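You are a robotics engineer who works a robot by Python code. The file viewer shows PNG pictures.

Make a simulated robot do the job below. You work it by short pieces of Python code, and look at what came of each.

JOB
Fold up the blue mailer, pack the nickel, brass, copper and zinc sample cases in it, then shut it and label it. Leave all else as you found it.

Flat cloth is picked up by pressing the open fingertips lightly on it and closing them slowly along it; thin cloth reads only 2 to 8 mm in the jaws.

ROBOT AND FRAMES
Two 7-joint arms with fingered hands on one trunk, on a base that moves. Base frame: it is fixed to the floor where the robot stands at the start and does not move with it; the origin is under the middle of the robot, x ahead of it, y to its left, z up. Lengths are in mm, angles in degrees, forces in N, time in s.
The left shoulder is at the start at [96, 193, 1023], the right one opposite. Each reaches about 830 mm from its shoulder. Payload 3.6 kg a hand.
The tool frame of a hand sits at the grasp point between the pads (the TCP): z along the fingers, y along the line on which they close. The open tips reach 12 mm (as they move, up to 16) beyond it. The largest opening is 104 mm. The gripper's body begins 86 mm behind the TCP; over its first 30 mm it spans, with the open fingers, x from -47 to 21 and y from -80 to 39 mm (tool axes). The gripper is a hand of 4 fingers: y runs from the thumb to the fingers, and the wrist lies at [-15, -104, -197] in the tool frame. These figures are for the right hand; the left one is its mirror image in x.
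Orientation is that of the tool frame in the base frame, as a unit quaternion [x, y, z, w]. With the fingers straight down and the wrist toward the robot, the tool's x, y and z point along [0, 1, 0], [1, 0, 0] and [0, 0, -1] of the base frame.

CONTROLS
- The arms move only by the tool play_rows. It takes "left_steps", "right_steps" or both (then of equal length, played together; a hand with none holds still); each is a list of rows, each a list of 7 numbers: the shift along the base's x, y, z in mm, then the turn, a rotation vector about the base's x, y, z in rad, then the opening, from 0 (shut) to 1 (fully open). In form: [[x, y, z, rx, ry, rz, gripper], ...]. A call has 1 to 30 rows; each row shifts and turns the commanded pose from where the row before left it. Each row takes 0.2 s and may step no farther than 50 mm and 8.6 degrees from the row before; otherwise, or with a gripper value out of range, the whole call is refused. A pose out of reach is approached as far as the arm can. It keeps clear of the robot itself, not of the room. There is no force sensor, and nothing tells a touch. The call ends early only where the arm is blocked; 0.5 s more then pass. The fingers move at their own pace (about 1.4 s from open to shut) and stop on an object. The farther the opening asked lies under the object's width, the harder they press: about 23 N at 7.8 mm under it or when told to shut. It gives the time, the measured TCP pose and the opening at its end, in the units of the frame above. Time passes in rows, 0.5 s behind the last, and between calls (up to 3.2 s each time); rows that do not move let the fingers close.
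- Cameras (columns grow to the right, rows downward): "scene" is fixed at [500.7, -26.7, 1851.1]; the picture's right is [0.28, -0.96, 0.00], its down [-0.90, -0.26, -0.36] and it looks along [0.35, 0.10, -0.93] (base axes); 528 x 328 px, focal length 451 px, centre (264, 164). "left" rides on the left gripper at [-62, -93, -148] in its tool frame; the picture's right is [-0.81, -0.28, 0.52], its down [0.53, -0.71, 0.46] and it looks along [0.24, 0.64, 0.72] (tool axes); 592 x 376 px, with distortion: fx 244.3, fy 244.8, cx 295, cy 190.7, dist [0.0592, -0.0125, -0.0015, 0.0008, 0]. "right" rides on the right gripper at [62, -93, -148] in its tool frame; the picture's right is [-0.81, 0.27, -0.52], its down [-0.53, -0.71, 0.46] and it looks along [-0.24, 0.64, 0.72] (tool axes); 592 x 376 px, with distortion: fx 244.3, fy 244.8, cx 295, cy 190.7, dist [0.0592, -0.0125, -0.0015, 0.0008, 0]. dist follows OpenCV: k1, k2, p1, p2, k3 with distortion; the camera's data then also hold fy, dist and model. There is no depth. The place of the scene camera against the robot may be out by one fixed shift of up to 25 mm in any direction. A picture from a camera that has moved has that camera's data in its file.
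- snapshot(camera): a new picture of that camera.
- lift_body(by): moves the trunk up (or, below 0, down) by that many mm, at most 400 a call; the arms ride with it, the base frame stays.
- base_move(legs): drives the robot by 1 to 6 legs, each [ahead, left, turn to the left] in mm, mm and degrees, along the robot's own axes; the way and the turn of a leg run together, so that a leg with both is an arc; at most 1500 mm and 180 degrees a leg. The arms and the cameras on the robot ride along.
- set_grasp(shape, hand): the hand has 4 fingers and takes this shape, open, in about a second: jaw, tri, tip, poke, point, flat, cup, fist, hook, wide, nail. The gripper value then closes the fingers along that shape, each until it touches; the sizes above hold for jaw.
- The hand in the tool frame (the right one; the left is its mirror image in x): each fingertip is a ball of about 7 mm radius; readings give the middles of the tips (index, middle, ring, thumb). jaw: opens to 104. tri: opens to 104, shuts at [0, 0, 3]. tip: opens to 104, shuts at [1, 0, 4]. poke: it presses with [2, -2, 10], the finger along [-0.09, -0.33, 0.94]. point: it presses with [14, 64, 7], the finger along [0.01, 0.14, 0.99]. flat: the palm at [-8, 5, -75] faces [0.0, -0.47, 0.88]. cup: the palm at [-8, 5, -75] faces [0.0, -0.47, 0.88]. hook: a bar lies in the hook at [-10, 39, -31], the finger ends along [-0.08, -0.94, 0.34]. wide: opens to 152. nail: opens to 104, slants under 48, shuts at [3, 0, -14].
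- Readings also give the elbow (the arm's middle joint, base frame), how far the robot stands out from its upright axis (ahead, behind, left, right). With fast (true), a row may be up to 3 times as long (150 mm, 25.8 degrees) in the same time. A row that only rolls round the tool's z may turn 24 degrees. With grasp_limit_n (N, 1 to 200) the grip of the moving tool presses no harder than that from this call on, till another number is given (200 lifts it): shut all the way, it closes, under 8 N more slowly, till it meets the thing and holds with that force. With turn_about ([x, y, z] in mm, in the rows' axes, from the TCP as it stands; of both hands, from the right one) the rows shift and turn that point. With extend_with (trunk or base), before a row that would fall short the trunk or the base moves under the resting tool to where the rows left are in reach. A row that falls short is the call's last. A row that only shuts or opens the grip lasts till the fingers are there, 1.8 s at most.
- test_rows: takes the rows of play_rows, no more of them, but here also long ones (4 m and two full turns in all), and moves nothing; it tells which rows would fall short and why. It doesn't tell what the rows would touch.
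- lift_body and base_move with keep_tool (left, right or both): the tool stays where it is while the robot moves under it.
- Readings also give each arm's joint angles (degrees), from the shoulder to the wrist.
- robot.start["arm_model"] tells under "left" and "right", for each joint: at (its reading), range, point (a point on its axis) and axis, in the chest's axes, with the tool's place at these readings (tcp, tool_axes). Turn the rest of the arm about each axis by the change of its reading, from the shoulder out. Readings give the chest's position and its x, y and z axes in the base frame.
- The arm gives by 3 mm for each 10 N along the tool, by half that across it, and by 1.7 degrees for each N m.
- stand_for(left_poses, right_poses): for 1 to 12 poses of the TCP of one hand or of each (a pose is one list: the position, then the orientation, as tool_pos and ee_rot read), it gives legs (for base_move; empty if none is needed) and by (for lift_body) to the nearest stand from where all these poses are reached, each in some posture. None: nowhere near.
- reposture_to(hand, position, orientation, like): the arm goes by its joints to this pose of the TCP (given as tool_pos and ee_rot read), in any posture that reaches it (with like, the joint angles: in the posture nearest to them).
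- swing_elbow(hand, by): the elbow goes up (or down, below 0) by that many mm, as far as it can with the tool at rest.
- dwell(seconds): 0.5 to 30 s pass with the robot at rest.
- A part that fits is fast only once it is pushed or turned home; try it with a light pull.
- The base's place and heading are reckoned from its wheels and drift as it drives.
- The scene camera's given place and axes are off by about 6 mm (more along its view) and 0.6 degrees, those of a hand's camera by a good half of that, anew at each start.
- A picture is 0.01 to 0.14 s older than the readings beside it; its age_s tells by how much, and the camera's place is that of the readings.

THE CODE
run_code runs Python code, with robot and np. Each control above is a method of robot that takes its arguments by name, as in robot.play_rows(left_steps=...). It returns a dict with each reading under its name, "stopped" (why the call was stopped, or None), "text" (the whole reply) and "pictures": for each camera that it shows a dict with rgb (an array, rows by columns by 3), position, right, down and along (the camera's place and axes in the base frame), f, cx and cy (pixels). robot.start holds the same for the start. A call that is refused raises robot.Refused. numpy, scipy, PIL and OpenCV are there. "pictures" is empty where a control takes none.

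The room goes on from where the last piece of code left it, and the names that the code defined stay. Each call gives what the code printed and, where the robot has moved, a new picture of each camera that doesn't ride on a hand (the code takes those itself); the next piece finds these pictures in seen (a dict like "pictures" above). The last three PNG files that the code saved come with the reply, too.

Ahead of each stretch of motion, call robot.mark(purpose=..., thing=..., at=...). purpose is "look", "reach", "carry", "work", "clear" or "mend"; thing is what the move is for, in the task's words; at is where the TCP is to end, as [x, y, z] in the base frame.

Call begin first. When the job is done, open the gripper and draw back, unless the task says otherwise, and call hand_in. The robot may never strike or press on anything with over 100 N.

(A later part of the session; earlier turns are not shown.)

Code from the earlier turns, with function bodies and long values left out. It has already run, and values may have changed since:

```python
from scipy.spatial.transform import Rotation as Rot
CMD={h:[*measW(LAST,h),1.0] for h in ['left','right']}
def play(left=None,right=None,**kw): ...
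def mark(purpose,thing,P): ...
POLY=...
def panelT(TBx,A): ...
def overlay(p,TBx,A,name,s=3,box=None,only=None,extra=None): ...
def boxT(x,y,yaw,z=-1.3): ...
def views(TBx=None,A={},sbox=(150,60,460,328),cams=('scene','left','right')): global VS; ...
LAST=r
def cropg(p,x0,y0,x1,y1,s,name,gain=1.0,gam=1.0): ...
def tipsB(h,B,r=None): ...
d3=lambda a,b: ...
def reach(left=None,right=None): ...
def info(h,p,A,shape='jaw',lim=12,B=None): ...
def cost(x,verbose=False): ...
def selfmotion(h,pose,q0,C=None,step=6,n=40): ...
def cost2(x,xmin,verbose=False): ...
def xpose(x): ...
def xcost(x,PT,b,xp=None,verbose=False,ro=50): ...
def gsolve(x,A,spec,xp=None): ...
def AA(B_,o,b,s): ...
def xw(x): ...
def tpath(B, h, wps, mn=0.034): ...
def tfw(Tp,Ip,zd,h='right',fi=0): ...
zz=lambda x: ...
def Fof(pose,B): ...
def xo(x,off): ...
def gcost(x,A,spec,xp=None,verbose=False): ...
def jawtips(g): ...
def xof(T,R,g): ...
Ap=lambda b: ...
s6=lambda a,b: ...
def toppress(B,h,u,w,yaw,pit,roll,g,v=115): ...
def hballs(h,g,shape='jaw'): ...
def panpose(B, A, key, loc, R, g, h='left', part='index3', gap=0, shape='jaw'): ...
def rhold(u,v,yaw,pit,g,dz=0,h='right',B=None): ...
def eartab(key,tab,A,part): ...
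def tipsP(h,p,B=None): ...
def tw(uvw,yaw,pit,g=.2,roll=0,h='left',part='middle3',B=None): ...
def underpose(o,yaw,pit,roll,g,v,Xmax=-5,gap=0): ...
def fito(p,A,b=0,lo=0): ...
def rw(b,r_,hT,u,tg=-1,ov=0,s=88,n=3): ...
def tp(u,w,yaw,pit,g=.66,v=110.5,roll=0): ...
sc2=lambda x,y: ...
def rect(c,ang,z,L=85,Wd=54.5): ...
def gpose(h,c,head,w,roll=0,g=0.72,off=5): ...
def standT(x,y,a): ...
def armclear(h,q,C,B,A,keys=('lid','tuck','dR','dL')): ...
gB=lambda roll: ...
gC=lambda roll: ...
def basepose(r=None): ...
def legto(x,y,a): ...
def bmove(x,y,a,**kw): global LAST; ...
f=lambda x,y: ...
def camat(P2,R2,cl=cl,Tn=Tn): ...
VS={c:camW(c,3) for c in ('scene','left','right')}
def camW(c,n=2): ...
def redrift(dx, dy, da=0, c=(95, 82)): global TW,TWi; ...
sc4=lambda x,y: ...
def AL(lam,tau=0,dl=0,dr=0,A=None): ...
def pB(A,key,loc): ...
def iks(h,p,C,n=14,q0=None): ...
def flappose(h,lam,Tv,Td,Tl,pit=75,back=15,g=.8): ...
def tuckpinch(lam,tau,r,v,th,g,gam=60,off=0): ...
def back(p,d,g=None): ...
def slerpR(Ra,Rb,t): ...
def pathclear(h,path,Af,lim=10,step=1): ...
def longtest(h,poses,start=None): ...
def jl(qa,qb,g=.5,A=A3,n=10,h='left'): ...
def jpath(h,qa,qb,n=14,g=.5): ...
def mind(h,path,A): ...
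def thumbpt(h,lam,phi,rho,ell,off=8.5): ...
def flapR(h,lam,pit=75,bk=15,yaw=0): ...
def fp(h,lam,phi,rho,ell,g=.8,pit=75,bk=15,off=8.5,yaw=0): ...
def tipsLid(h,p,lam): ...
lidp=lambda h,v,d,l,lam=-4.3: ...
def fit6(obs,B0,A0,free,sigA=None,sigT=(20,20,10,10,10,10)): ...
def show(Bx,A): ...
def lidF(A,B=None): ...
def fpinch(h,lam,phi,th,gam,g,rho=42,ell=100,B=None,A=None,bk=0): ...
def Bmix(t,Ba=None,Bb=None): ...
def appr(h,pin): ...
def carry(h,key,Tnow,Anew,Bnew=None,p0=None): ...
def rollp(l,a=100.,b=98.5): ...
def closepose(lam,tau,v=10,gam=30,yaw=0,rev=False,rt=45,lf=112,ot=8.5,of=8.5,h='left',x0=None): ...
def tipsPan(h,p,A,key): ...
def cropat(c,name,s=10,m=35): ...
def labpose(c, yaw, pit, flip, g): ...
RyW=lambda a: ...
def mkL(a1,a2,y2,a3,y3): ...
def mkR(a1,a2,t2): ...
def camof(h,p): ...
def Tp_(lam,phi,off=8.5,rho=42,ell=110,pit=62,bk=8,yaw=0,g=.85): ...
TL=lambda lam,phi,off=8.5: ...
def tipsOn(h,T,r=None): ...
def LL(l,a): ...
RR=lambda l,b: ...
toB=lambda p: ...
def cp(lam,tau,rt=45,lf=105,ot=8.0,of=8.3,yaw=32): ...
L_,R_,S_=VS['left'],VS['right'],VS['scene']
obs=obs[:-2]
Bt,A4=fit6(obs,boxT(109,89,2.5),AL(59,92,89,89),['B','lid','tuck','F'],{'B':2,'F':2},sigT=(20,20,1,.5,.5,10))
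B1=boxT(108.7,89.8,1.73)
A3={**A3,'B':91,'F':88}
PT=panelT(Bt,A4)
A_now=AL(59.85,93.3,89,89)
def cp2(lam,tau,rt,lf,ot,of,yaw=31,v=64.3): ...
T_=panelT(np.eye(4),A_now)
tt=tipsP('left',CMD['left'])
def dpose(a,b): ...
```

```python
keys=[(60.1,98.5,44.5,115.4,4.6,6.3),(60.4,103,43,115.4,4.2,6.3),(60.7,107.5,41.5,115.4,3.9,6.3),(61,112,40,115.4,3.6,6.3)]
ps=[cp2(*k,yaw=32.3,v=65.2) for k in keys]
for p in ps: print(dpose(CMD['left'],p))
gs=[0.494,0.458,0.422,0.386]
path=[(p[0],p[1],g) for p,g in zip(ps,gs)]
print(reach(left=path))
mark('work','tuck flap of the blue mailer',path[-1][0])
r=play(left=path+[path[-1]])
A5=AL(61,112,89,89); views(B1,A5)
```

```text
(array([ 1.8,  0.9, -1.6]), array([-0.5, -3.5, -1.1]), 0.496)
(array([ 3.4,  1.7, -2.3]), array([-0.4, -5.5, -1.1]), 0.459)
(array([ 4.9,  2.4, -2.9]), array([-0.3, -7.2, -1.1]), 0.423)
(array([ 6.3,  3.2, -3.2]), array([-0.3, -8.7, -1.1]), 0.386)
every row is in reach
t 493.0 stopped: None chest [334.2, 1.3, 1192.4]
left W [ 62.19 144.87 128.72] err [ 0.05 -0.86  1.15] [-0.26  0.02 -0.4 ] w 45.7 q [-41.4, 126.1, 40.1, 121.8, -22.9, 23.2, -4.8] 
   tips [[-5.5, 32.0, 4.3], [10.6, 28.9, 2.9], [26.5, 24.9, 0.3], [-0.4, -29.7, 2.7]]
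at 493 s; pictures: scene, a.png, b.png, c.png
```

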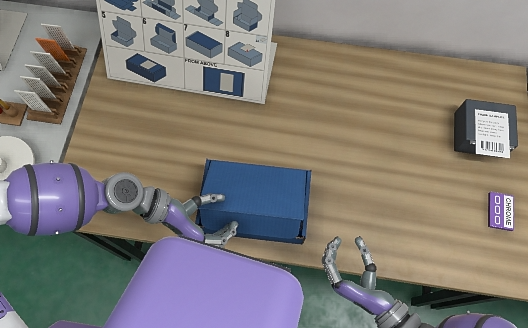

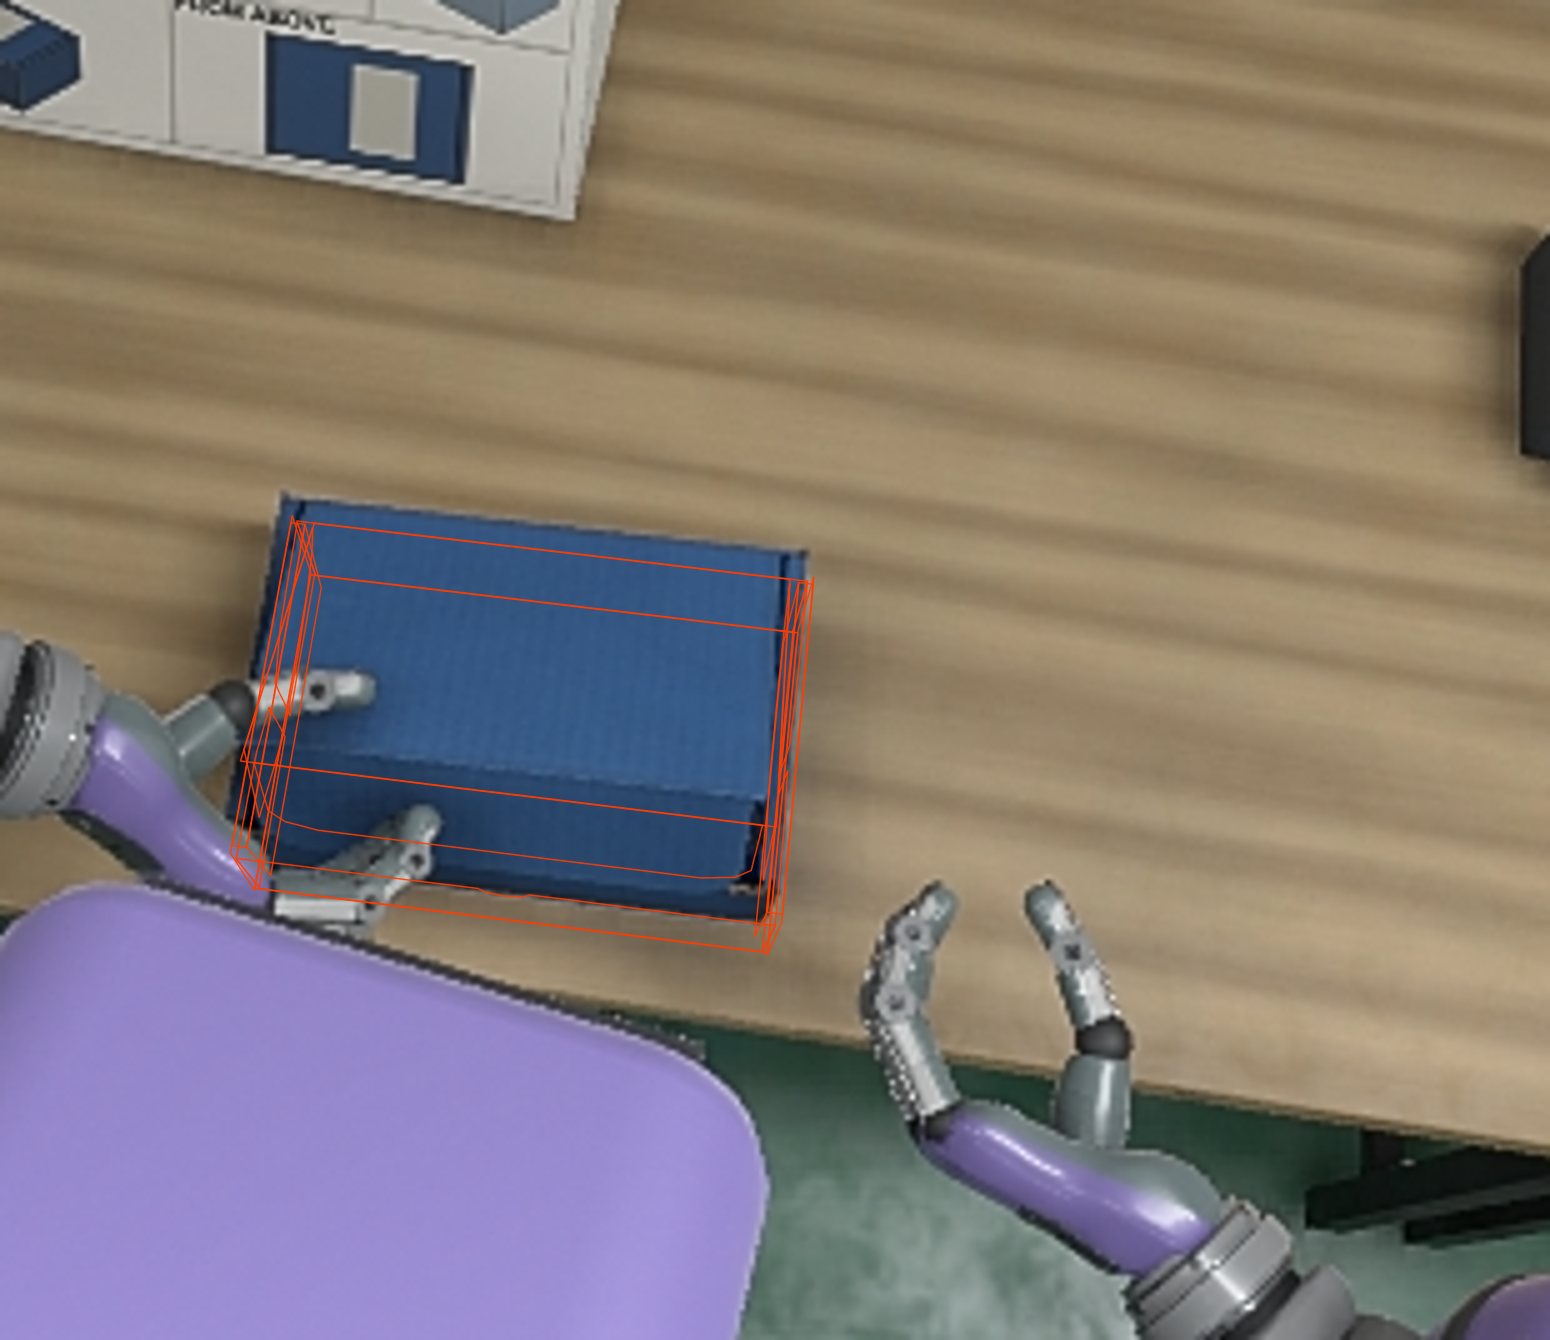

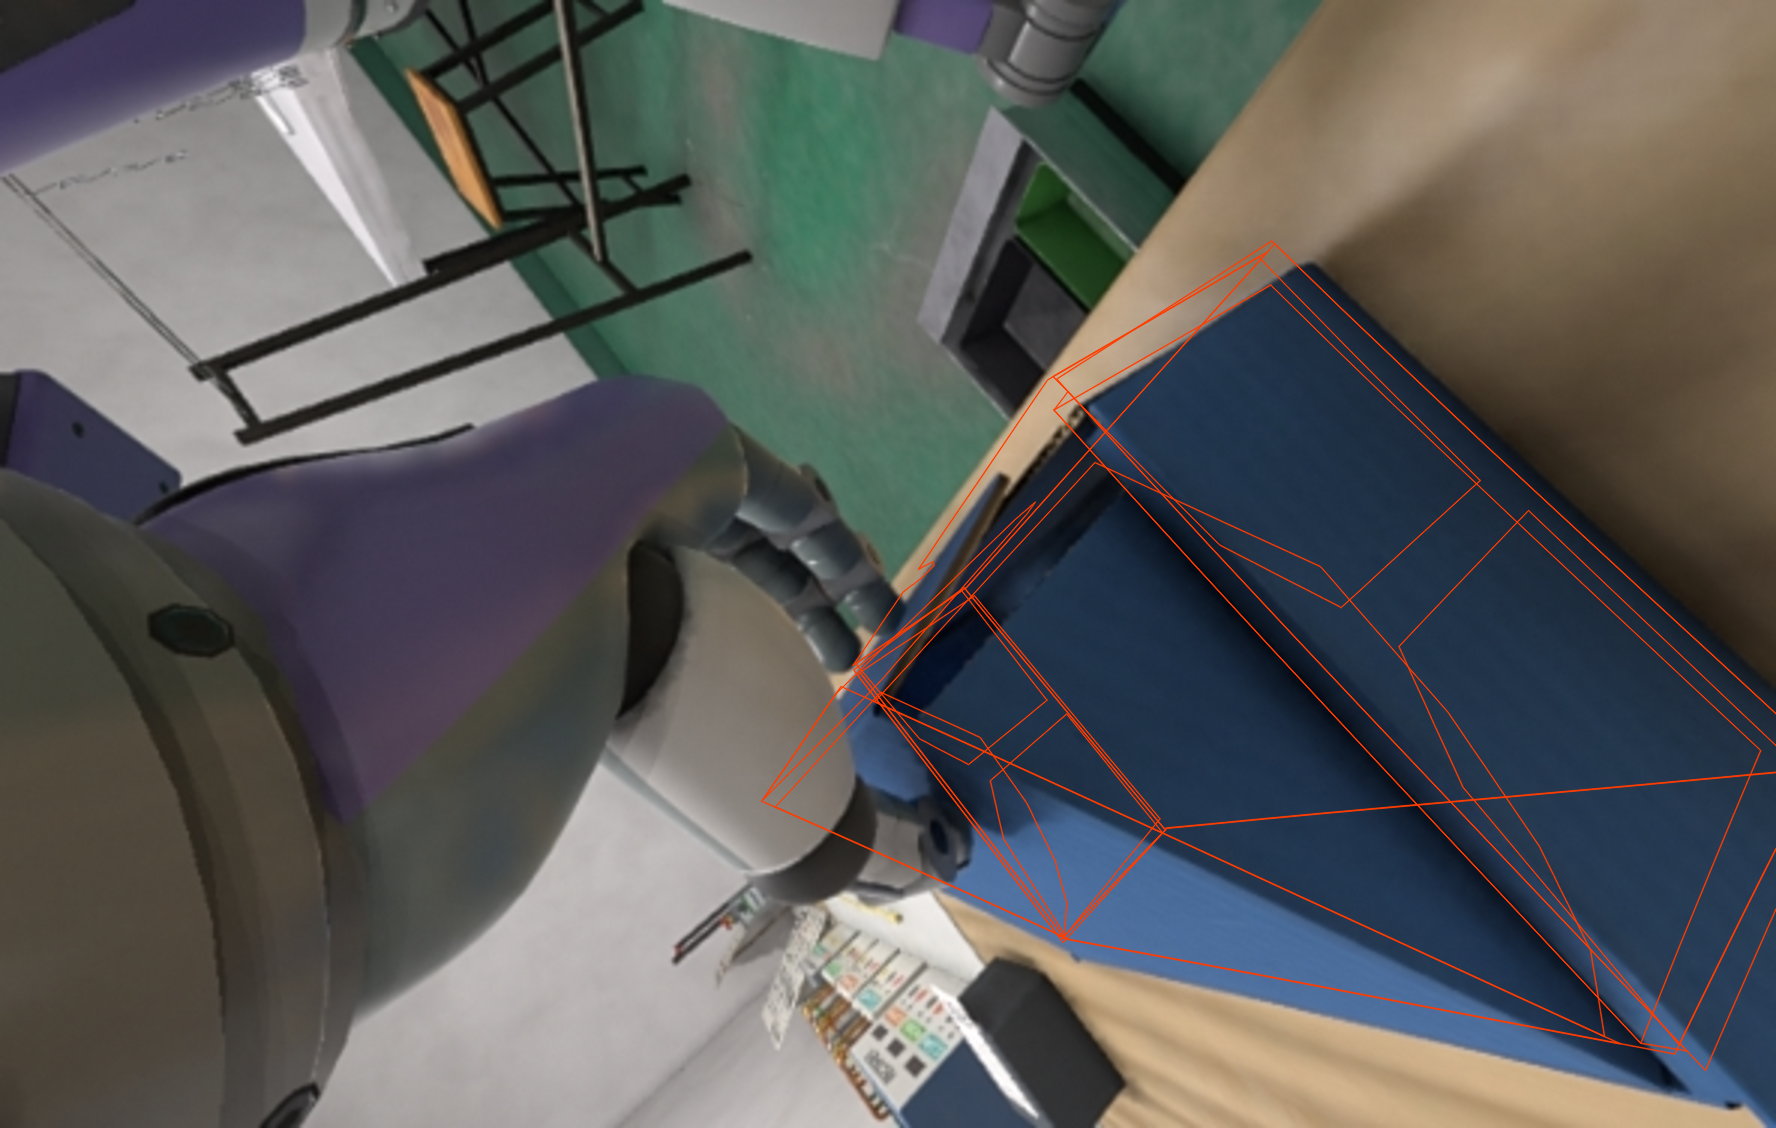

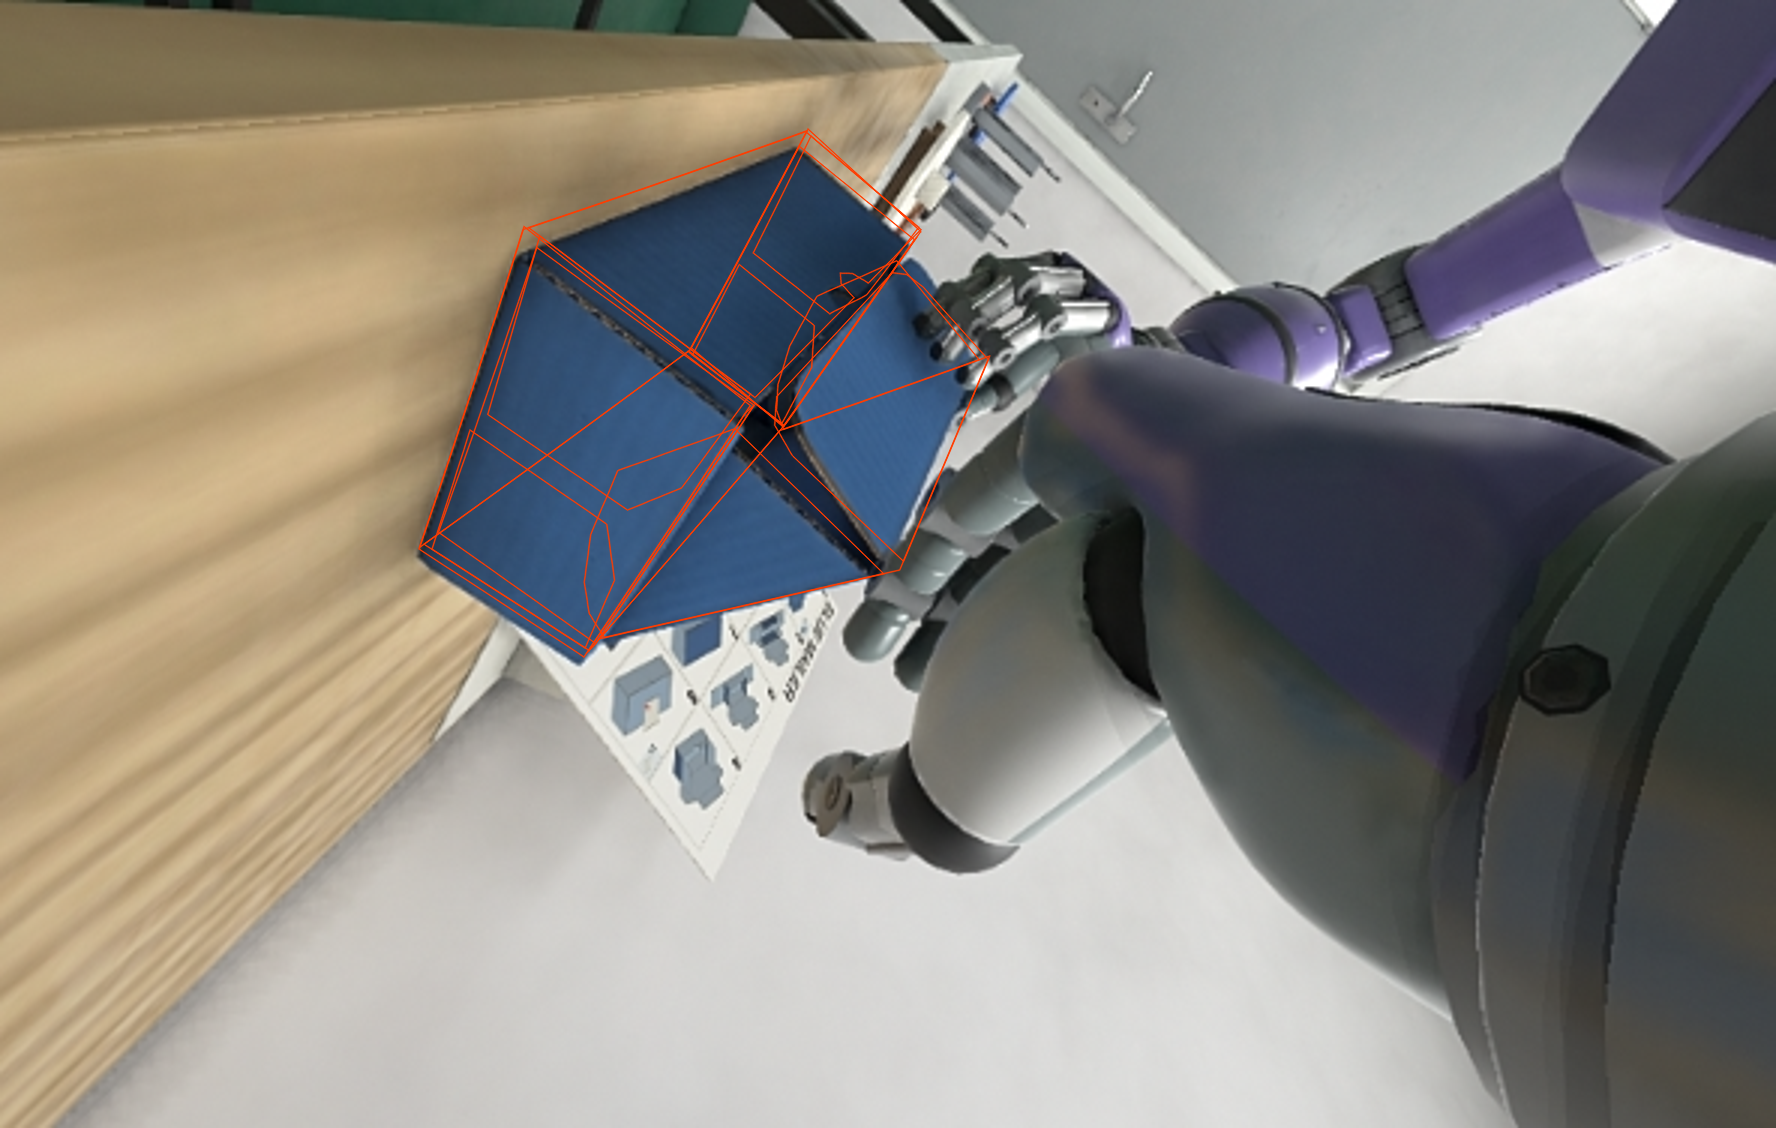

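```python
print(POLY['tuck'],POLY['F'],POLY['dR'],POLY['lid'])
cropg(VS['right'],(220,60,350,200),10,'a.png') if False else None
overlay(VS['right'],None,{},'a.png',s=10,box=(220,60,350,200))
overlay(VS['left'],None,{},'b.png',s=10,box=(270,110,400,260))
overlay(VS['scene'],None,{},'c.png',s=10,box=(160,150,300,260))
```

```text
[(305.5, -103), (360, -103), (371, -97), (377, -83), (377, 83), (371, 97), (360, 103), (305.5, 103)] [(-77.5, -116.5), (-77.5, 116.5), (-154.7, 116.5), (-154.7, 11), (-147, 8), (-143.5, 0), (-147, -8), (-154.7, -11), (-154.7, -116.5)] [(158, -108.5), (160, -122), (170, -137), (190, -156), (221, -176), (274.5, -176), (299, -108.5)] [(155, -108.5), (305.5, -108.5), (305.5, 108.5), (155, 108.5)]
at 493 s; pictures: a.png, b.png, c.png
```

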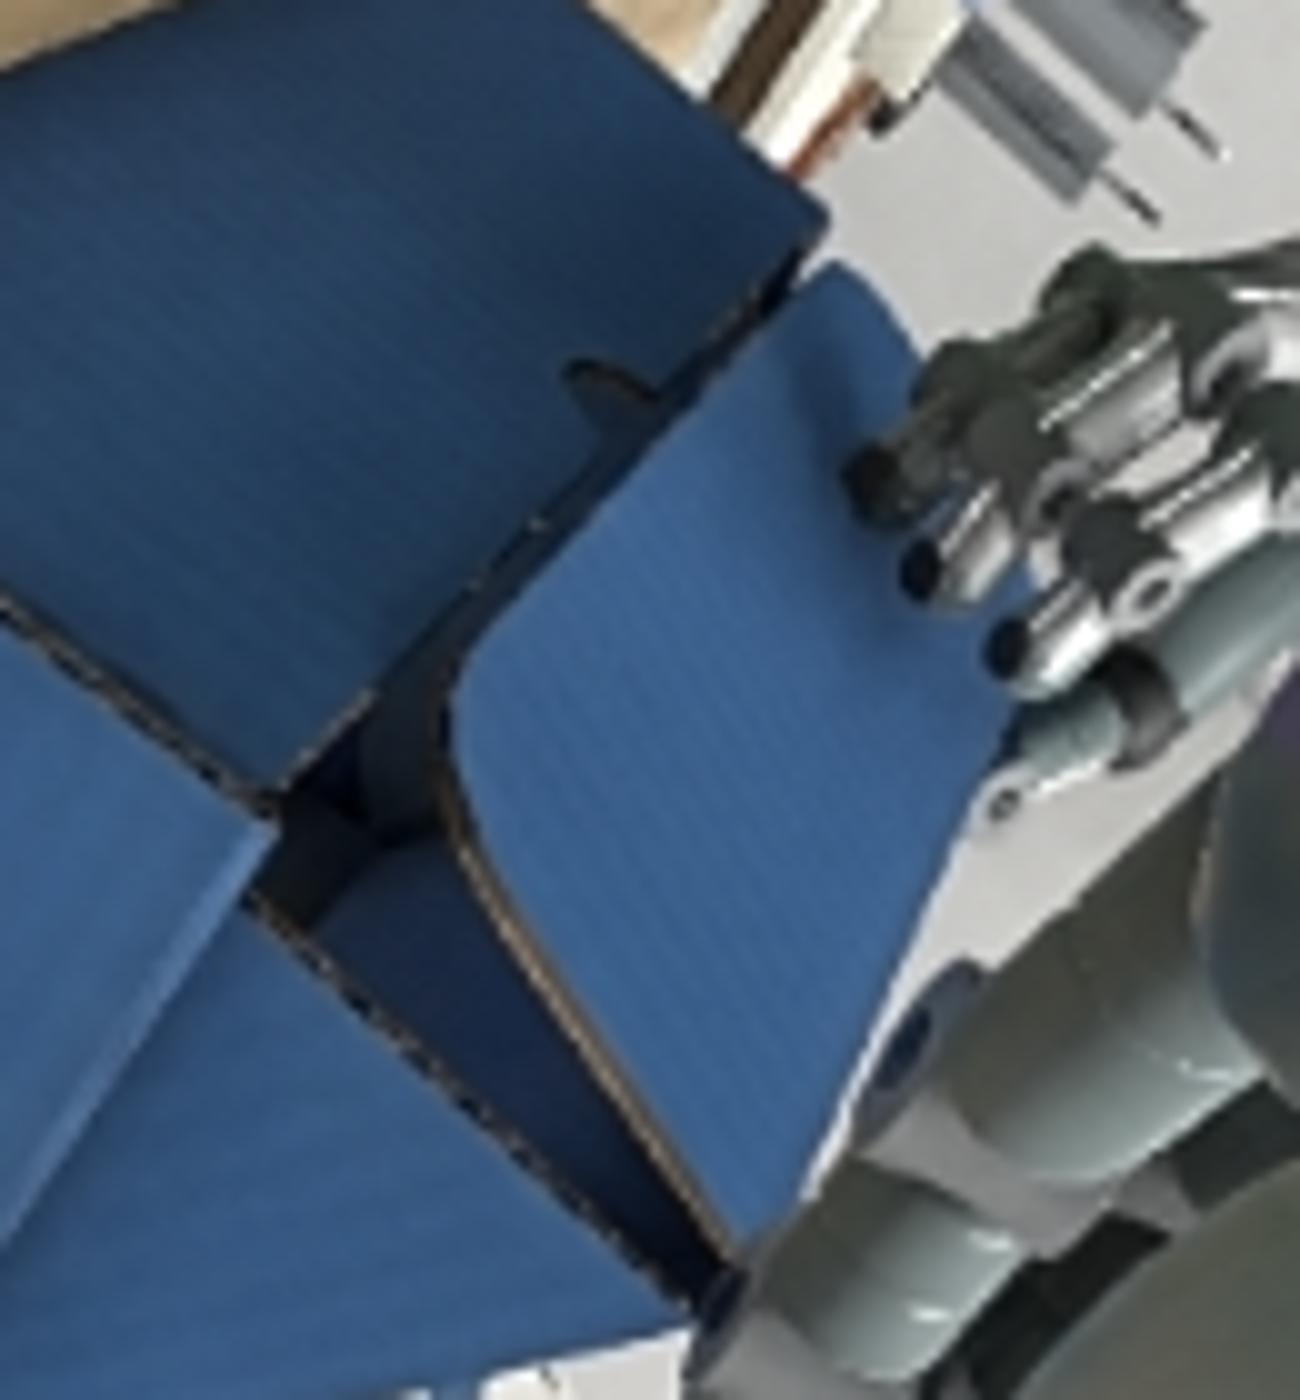

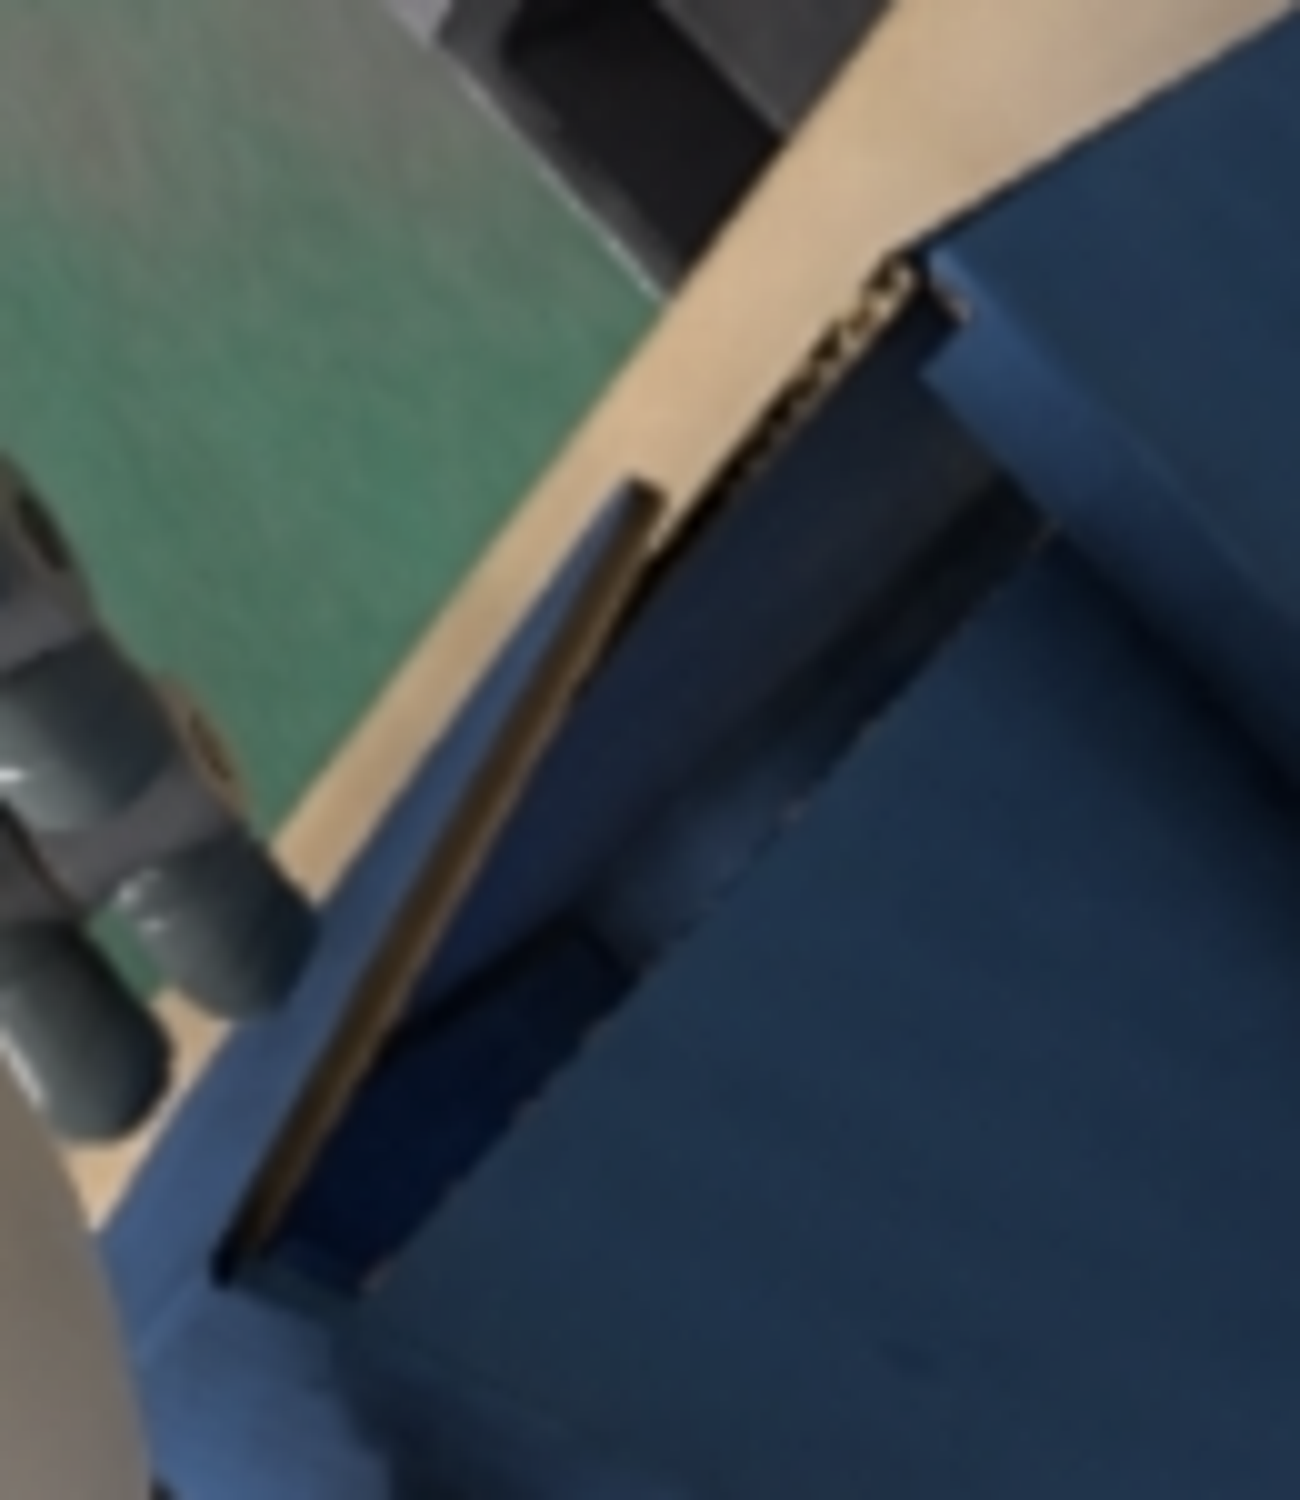

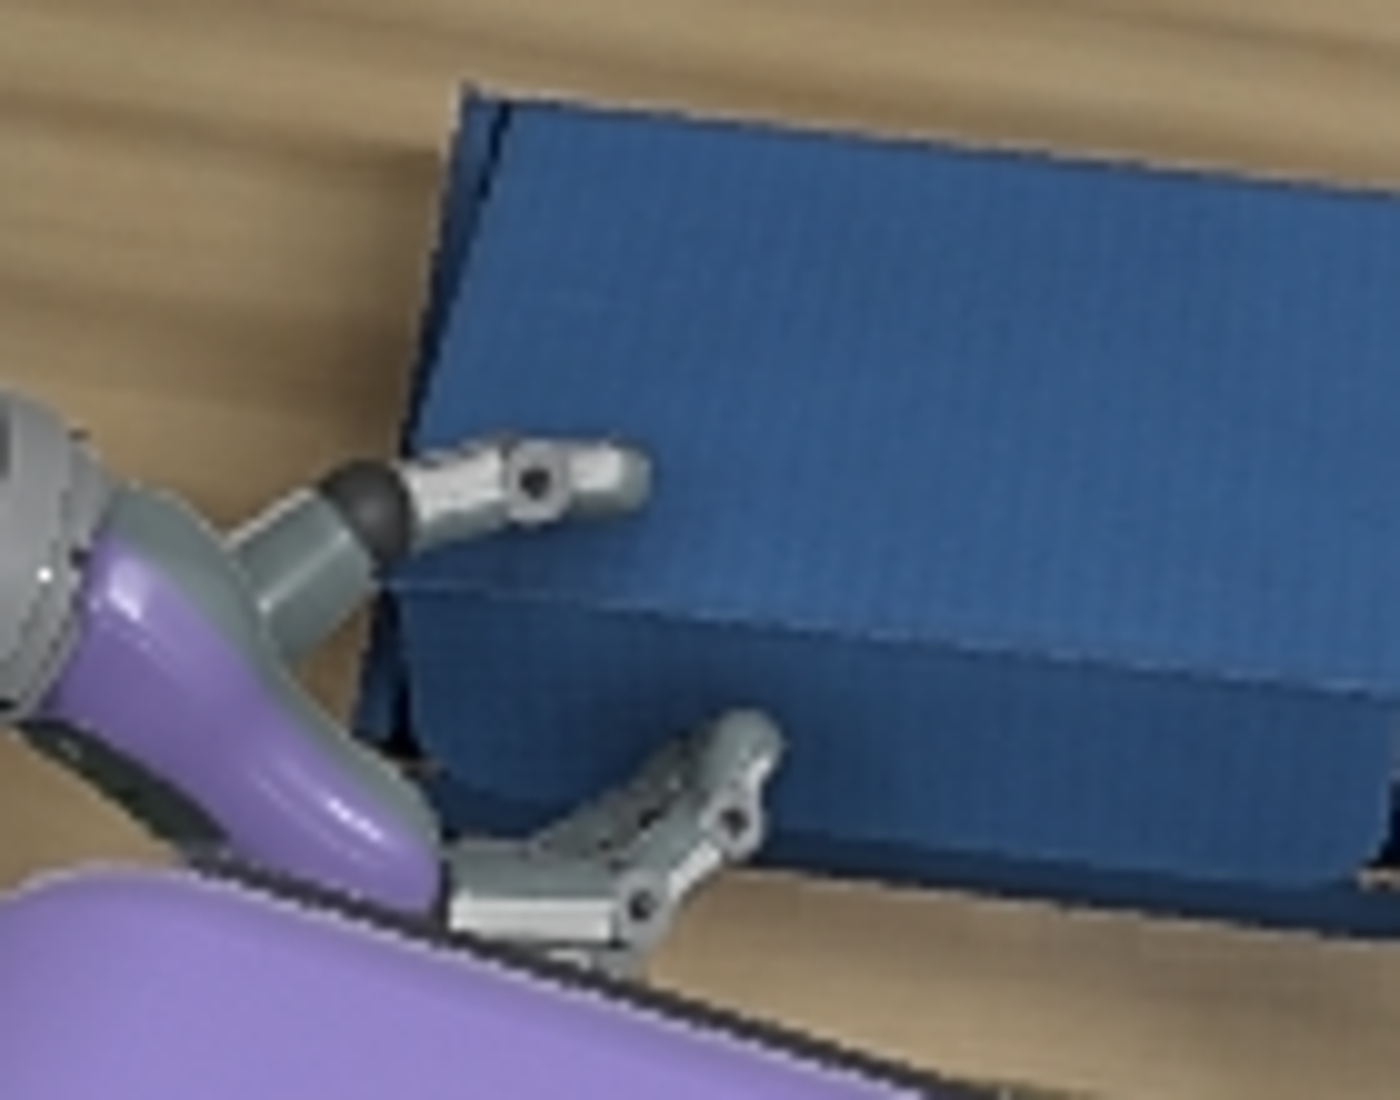

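```python
S,Lc,Rc=VS['scene'],VS['left'],VS['right']
cr=lambda x,y:(220+x/10,60+y/10); cl=lambda x,y:(270+x/10,110+y/10); cs=lambda x,y:(160+x/10,150+y/10)
obs=[(Rc,'base',[-79,-120.5,-1.5],d3(516,258)),(Rc,'base',[-79,118,-1.5],d3(795,147)),(Rc,'F',[-154.7,117,-1],cr(830,215)),(Rc,'F',[-154.7,-117,0],cr(270,800)),(Rc,'base',[77.5,-120.5,-1.5],d3(419,557)),(Rc,'oR',[77.5,-196.5,0],d3(578,665)),
(Rc,'tuck',[377,-83,-1.5],cr(475,645)),(Rc,'tuck',[377,83,-1.5],cr(832,262)),(Rc,'tuck',[360,-103,0],cr(445,810)),(Rc,'dR',[299,-108.5,0],cr(692,1325)),
(Lc,'tuck',[305.5,103,0],cl(235,1270)),(Lc,'F',[-154.7,116.5,0],cl(905,265)),(Lc,'base',[-77.5,120.5,-1.5],d3(1312,263)),(Lc,'dL',[299,108.5,0],cl(365,1290)),(Lc,'tuck',[371,97,0],cl(645,490)),
(S,'oL',[77.5,196.5,-1.5],cs(468,88)),(S,'oR',[77.5,-196.5,-1.5],sc2(807,550)),(S,'lid',[305.5,108.5,-1.5],cs(385,580)),(S,'lid',[305.5,-108.5,-1.5],sc2(765,798))]
Bt,A4=fit6(obs,B1,AL(60,102,89,89),['lid','tuck','F'],sigA={'F':1.5},sigT=(20,20,2,2,2,10))
print(Bt.round(2)); print('tip',pB(A4,'tuck',[377,0,0]).round(1),'rim',pB(A4,'F',[-154.7,0,0]).round(1))
PT=panelT(Bt,A4)
print('on lid',(tipsOn('left',PT['lid'])-[155,0,0]).round(1)[3]); print('on tuck',(tipsOn('left',PT['tuck'])-[305.5,0,0]).round(1)[:3])
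show(Bt,A4)
```

```text
Traceback (most recent call last):
  File "code294", line 7, in <module>
    Bt,A4=fit6(obs,B1,AL(60,102,89,89),['lid','tuck','F'],sigA={'F':1.5},sigT=(20,20,2,2,2,10))
          ~~~~^^^^^^^^^^^^^^^^^^^^^^^^^^^^^^^^^^^^^^^^^^^^^^^^^^^^^^^^^^^^^^^^^^^^^^^^^^^^^^^^^
  File "code255", line 9, in fit6
    s=least_squares(res,np.r_[np.zeros(6),[A0.get(k,0) for k in free]],loss='soft_l1'); T,A=build(s.x)
  File "code255", line 6, in res
    r=[proj(c,inB(PT[k],p))[0]-np.array(uv) for c,k,p,uv in obs]
       ~~~~^^^^^^^^^^^^^^^^
  File "code2", line 17, in proj
    Q=(P-p['position'])@Rc(p).T
                        ~~^^^
TypeError: 'dict' object is not callable
at 493 s; pictures: none, as the robot has not moved
```

```python
camS,camL,camR=S,Lc,Rc
def Rc(p): return np.array([p['right'],p['down'],p['along']])
import types
for n,f in list(globals().items()):
    if isinstance(f,types.FunctionType):
        used=set(f.__code__.co_names)
        for c in f.__code__.co_consts:
            if isinstance(c,types.CodeType): used|=set(c.co_names)
        u=used&{'S','Lc','cr','cl','cs','keys','gs','ps','tt','T_','path'}
        if u: print(n,u)
Bt,A4=fit6(obs,B1,AL(60,102,89,89),['lid','tuck','F'],sigA={'F':1.5},sigT=(20,20,2,2,2,10))
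print(Bt.round(2)); print('tip',pB(A4,'tuck',[377,0,0]).round(1),'rim',pB(A4,'F',[-154.7,0,0]).round(1))
PT=panelT(Bt,A4)
print('on lid',(tipsOn('left',PT['lid'])-[155,0,0]).round(1)[3]); print('on tuck',(tipsOn('left',PT['tuck'])-[305.5,0,0]).round(1)[:3])
show(Bt,A4)
```

```text
d [10.8  2.6  1.  -0.  -0.   0.4] {'lid': 62.1, 'tuck': 93.8, 'F': 88.0} lam 63.1 res [-0.9, -0.3, 1.2, -0.9, 1.4, -0.5, 0.5, 1.0, -1.1, 1.1, 1.3, 0.0, -1.0, 0.0, 0.3, -1.8, 3.1, 6.2, -1.3, 0.1, -0.2, 0.0, -0.3, 0.5, 1.5, -1.1, 0.1, 1.4, 0.9, -3.7, 0.2, 0.2, 31.0, 0.7, -0.7, 0.4, 31.4, 1.2]
 base corners [[46.4, -29.1, -0.3], [201.3, -23.3, -0.3], [192.5, 214.5, -0.3], [37.6, 208.8, -0.4]]
[[  1.    -0.04  -0.   119.42]
 [  0.04   1.     0.    92.74]
 [  0.    -0.     1.    -0.31]
 [  0.     0.     0.     1.  ]]
tip [-86.1   0.   79.9] rim [-80.1   0.   77.2]
on lid [122.2  63.4  -8.1]
on tuck [[ 41.5  42.6  -4.7]
 [ 28.2  35.2 -10.9]
 [ 14.1  29.1 -17.3]]
at 493 s; pictures: a.png, b.png, c.png
```

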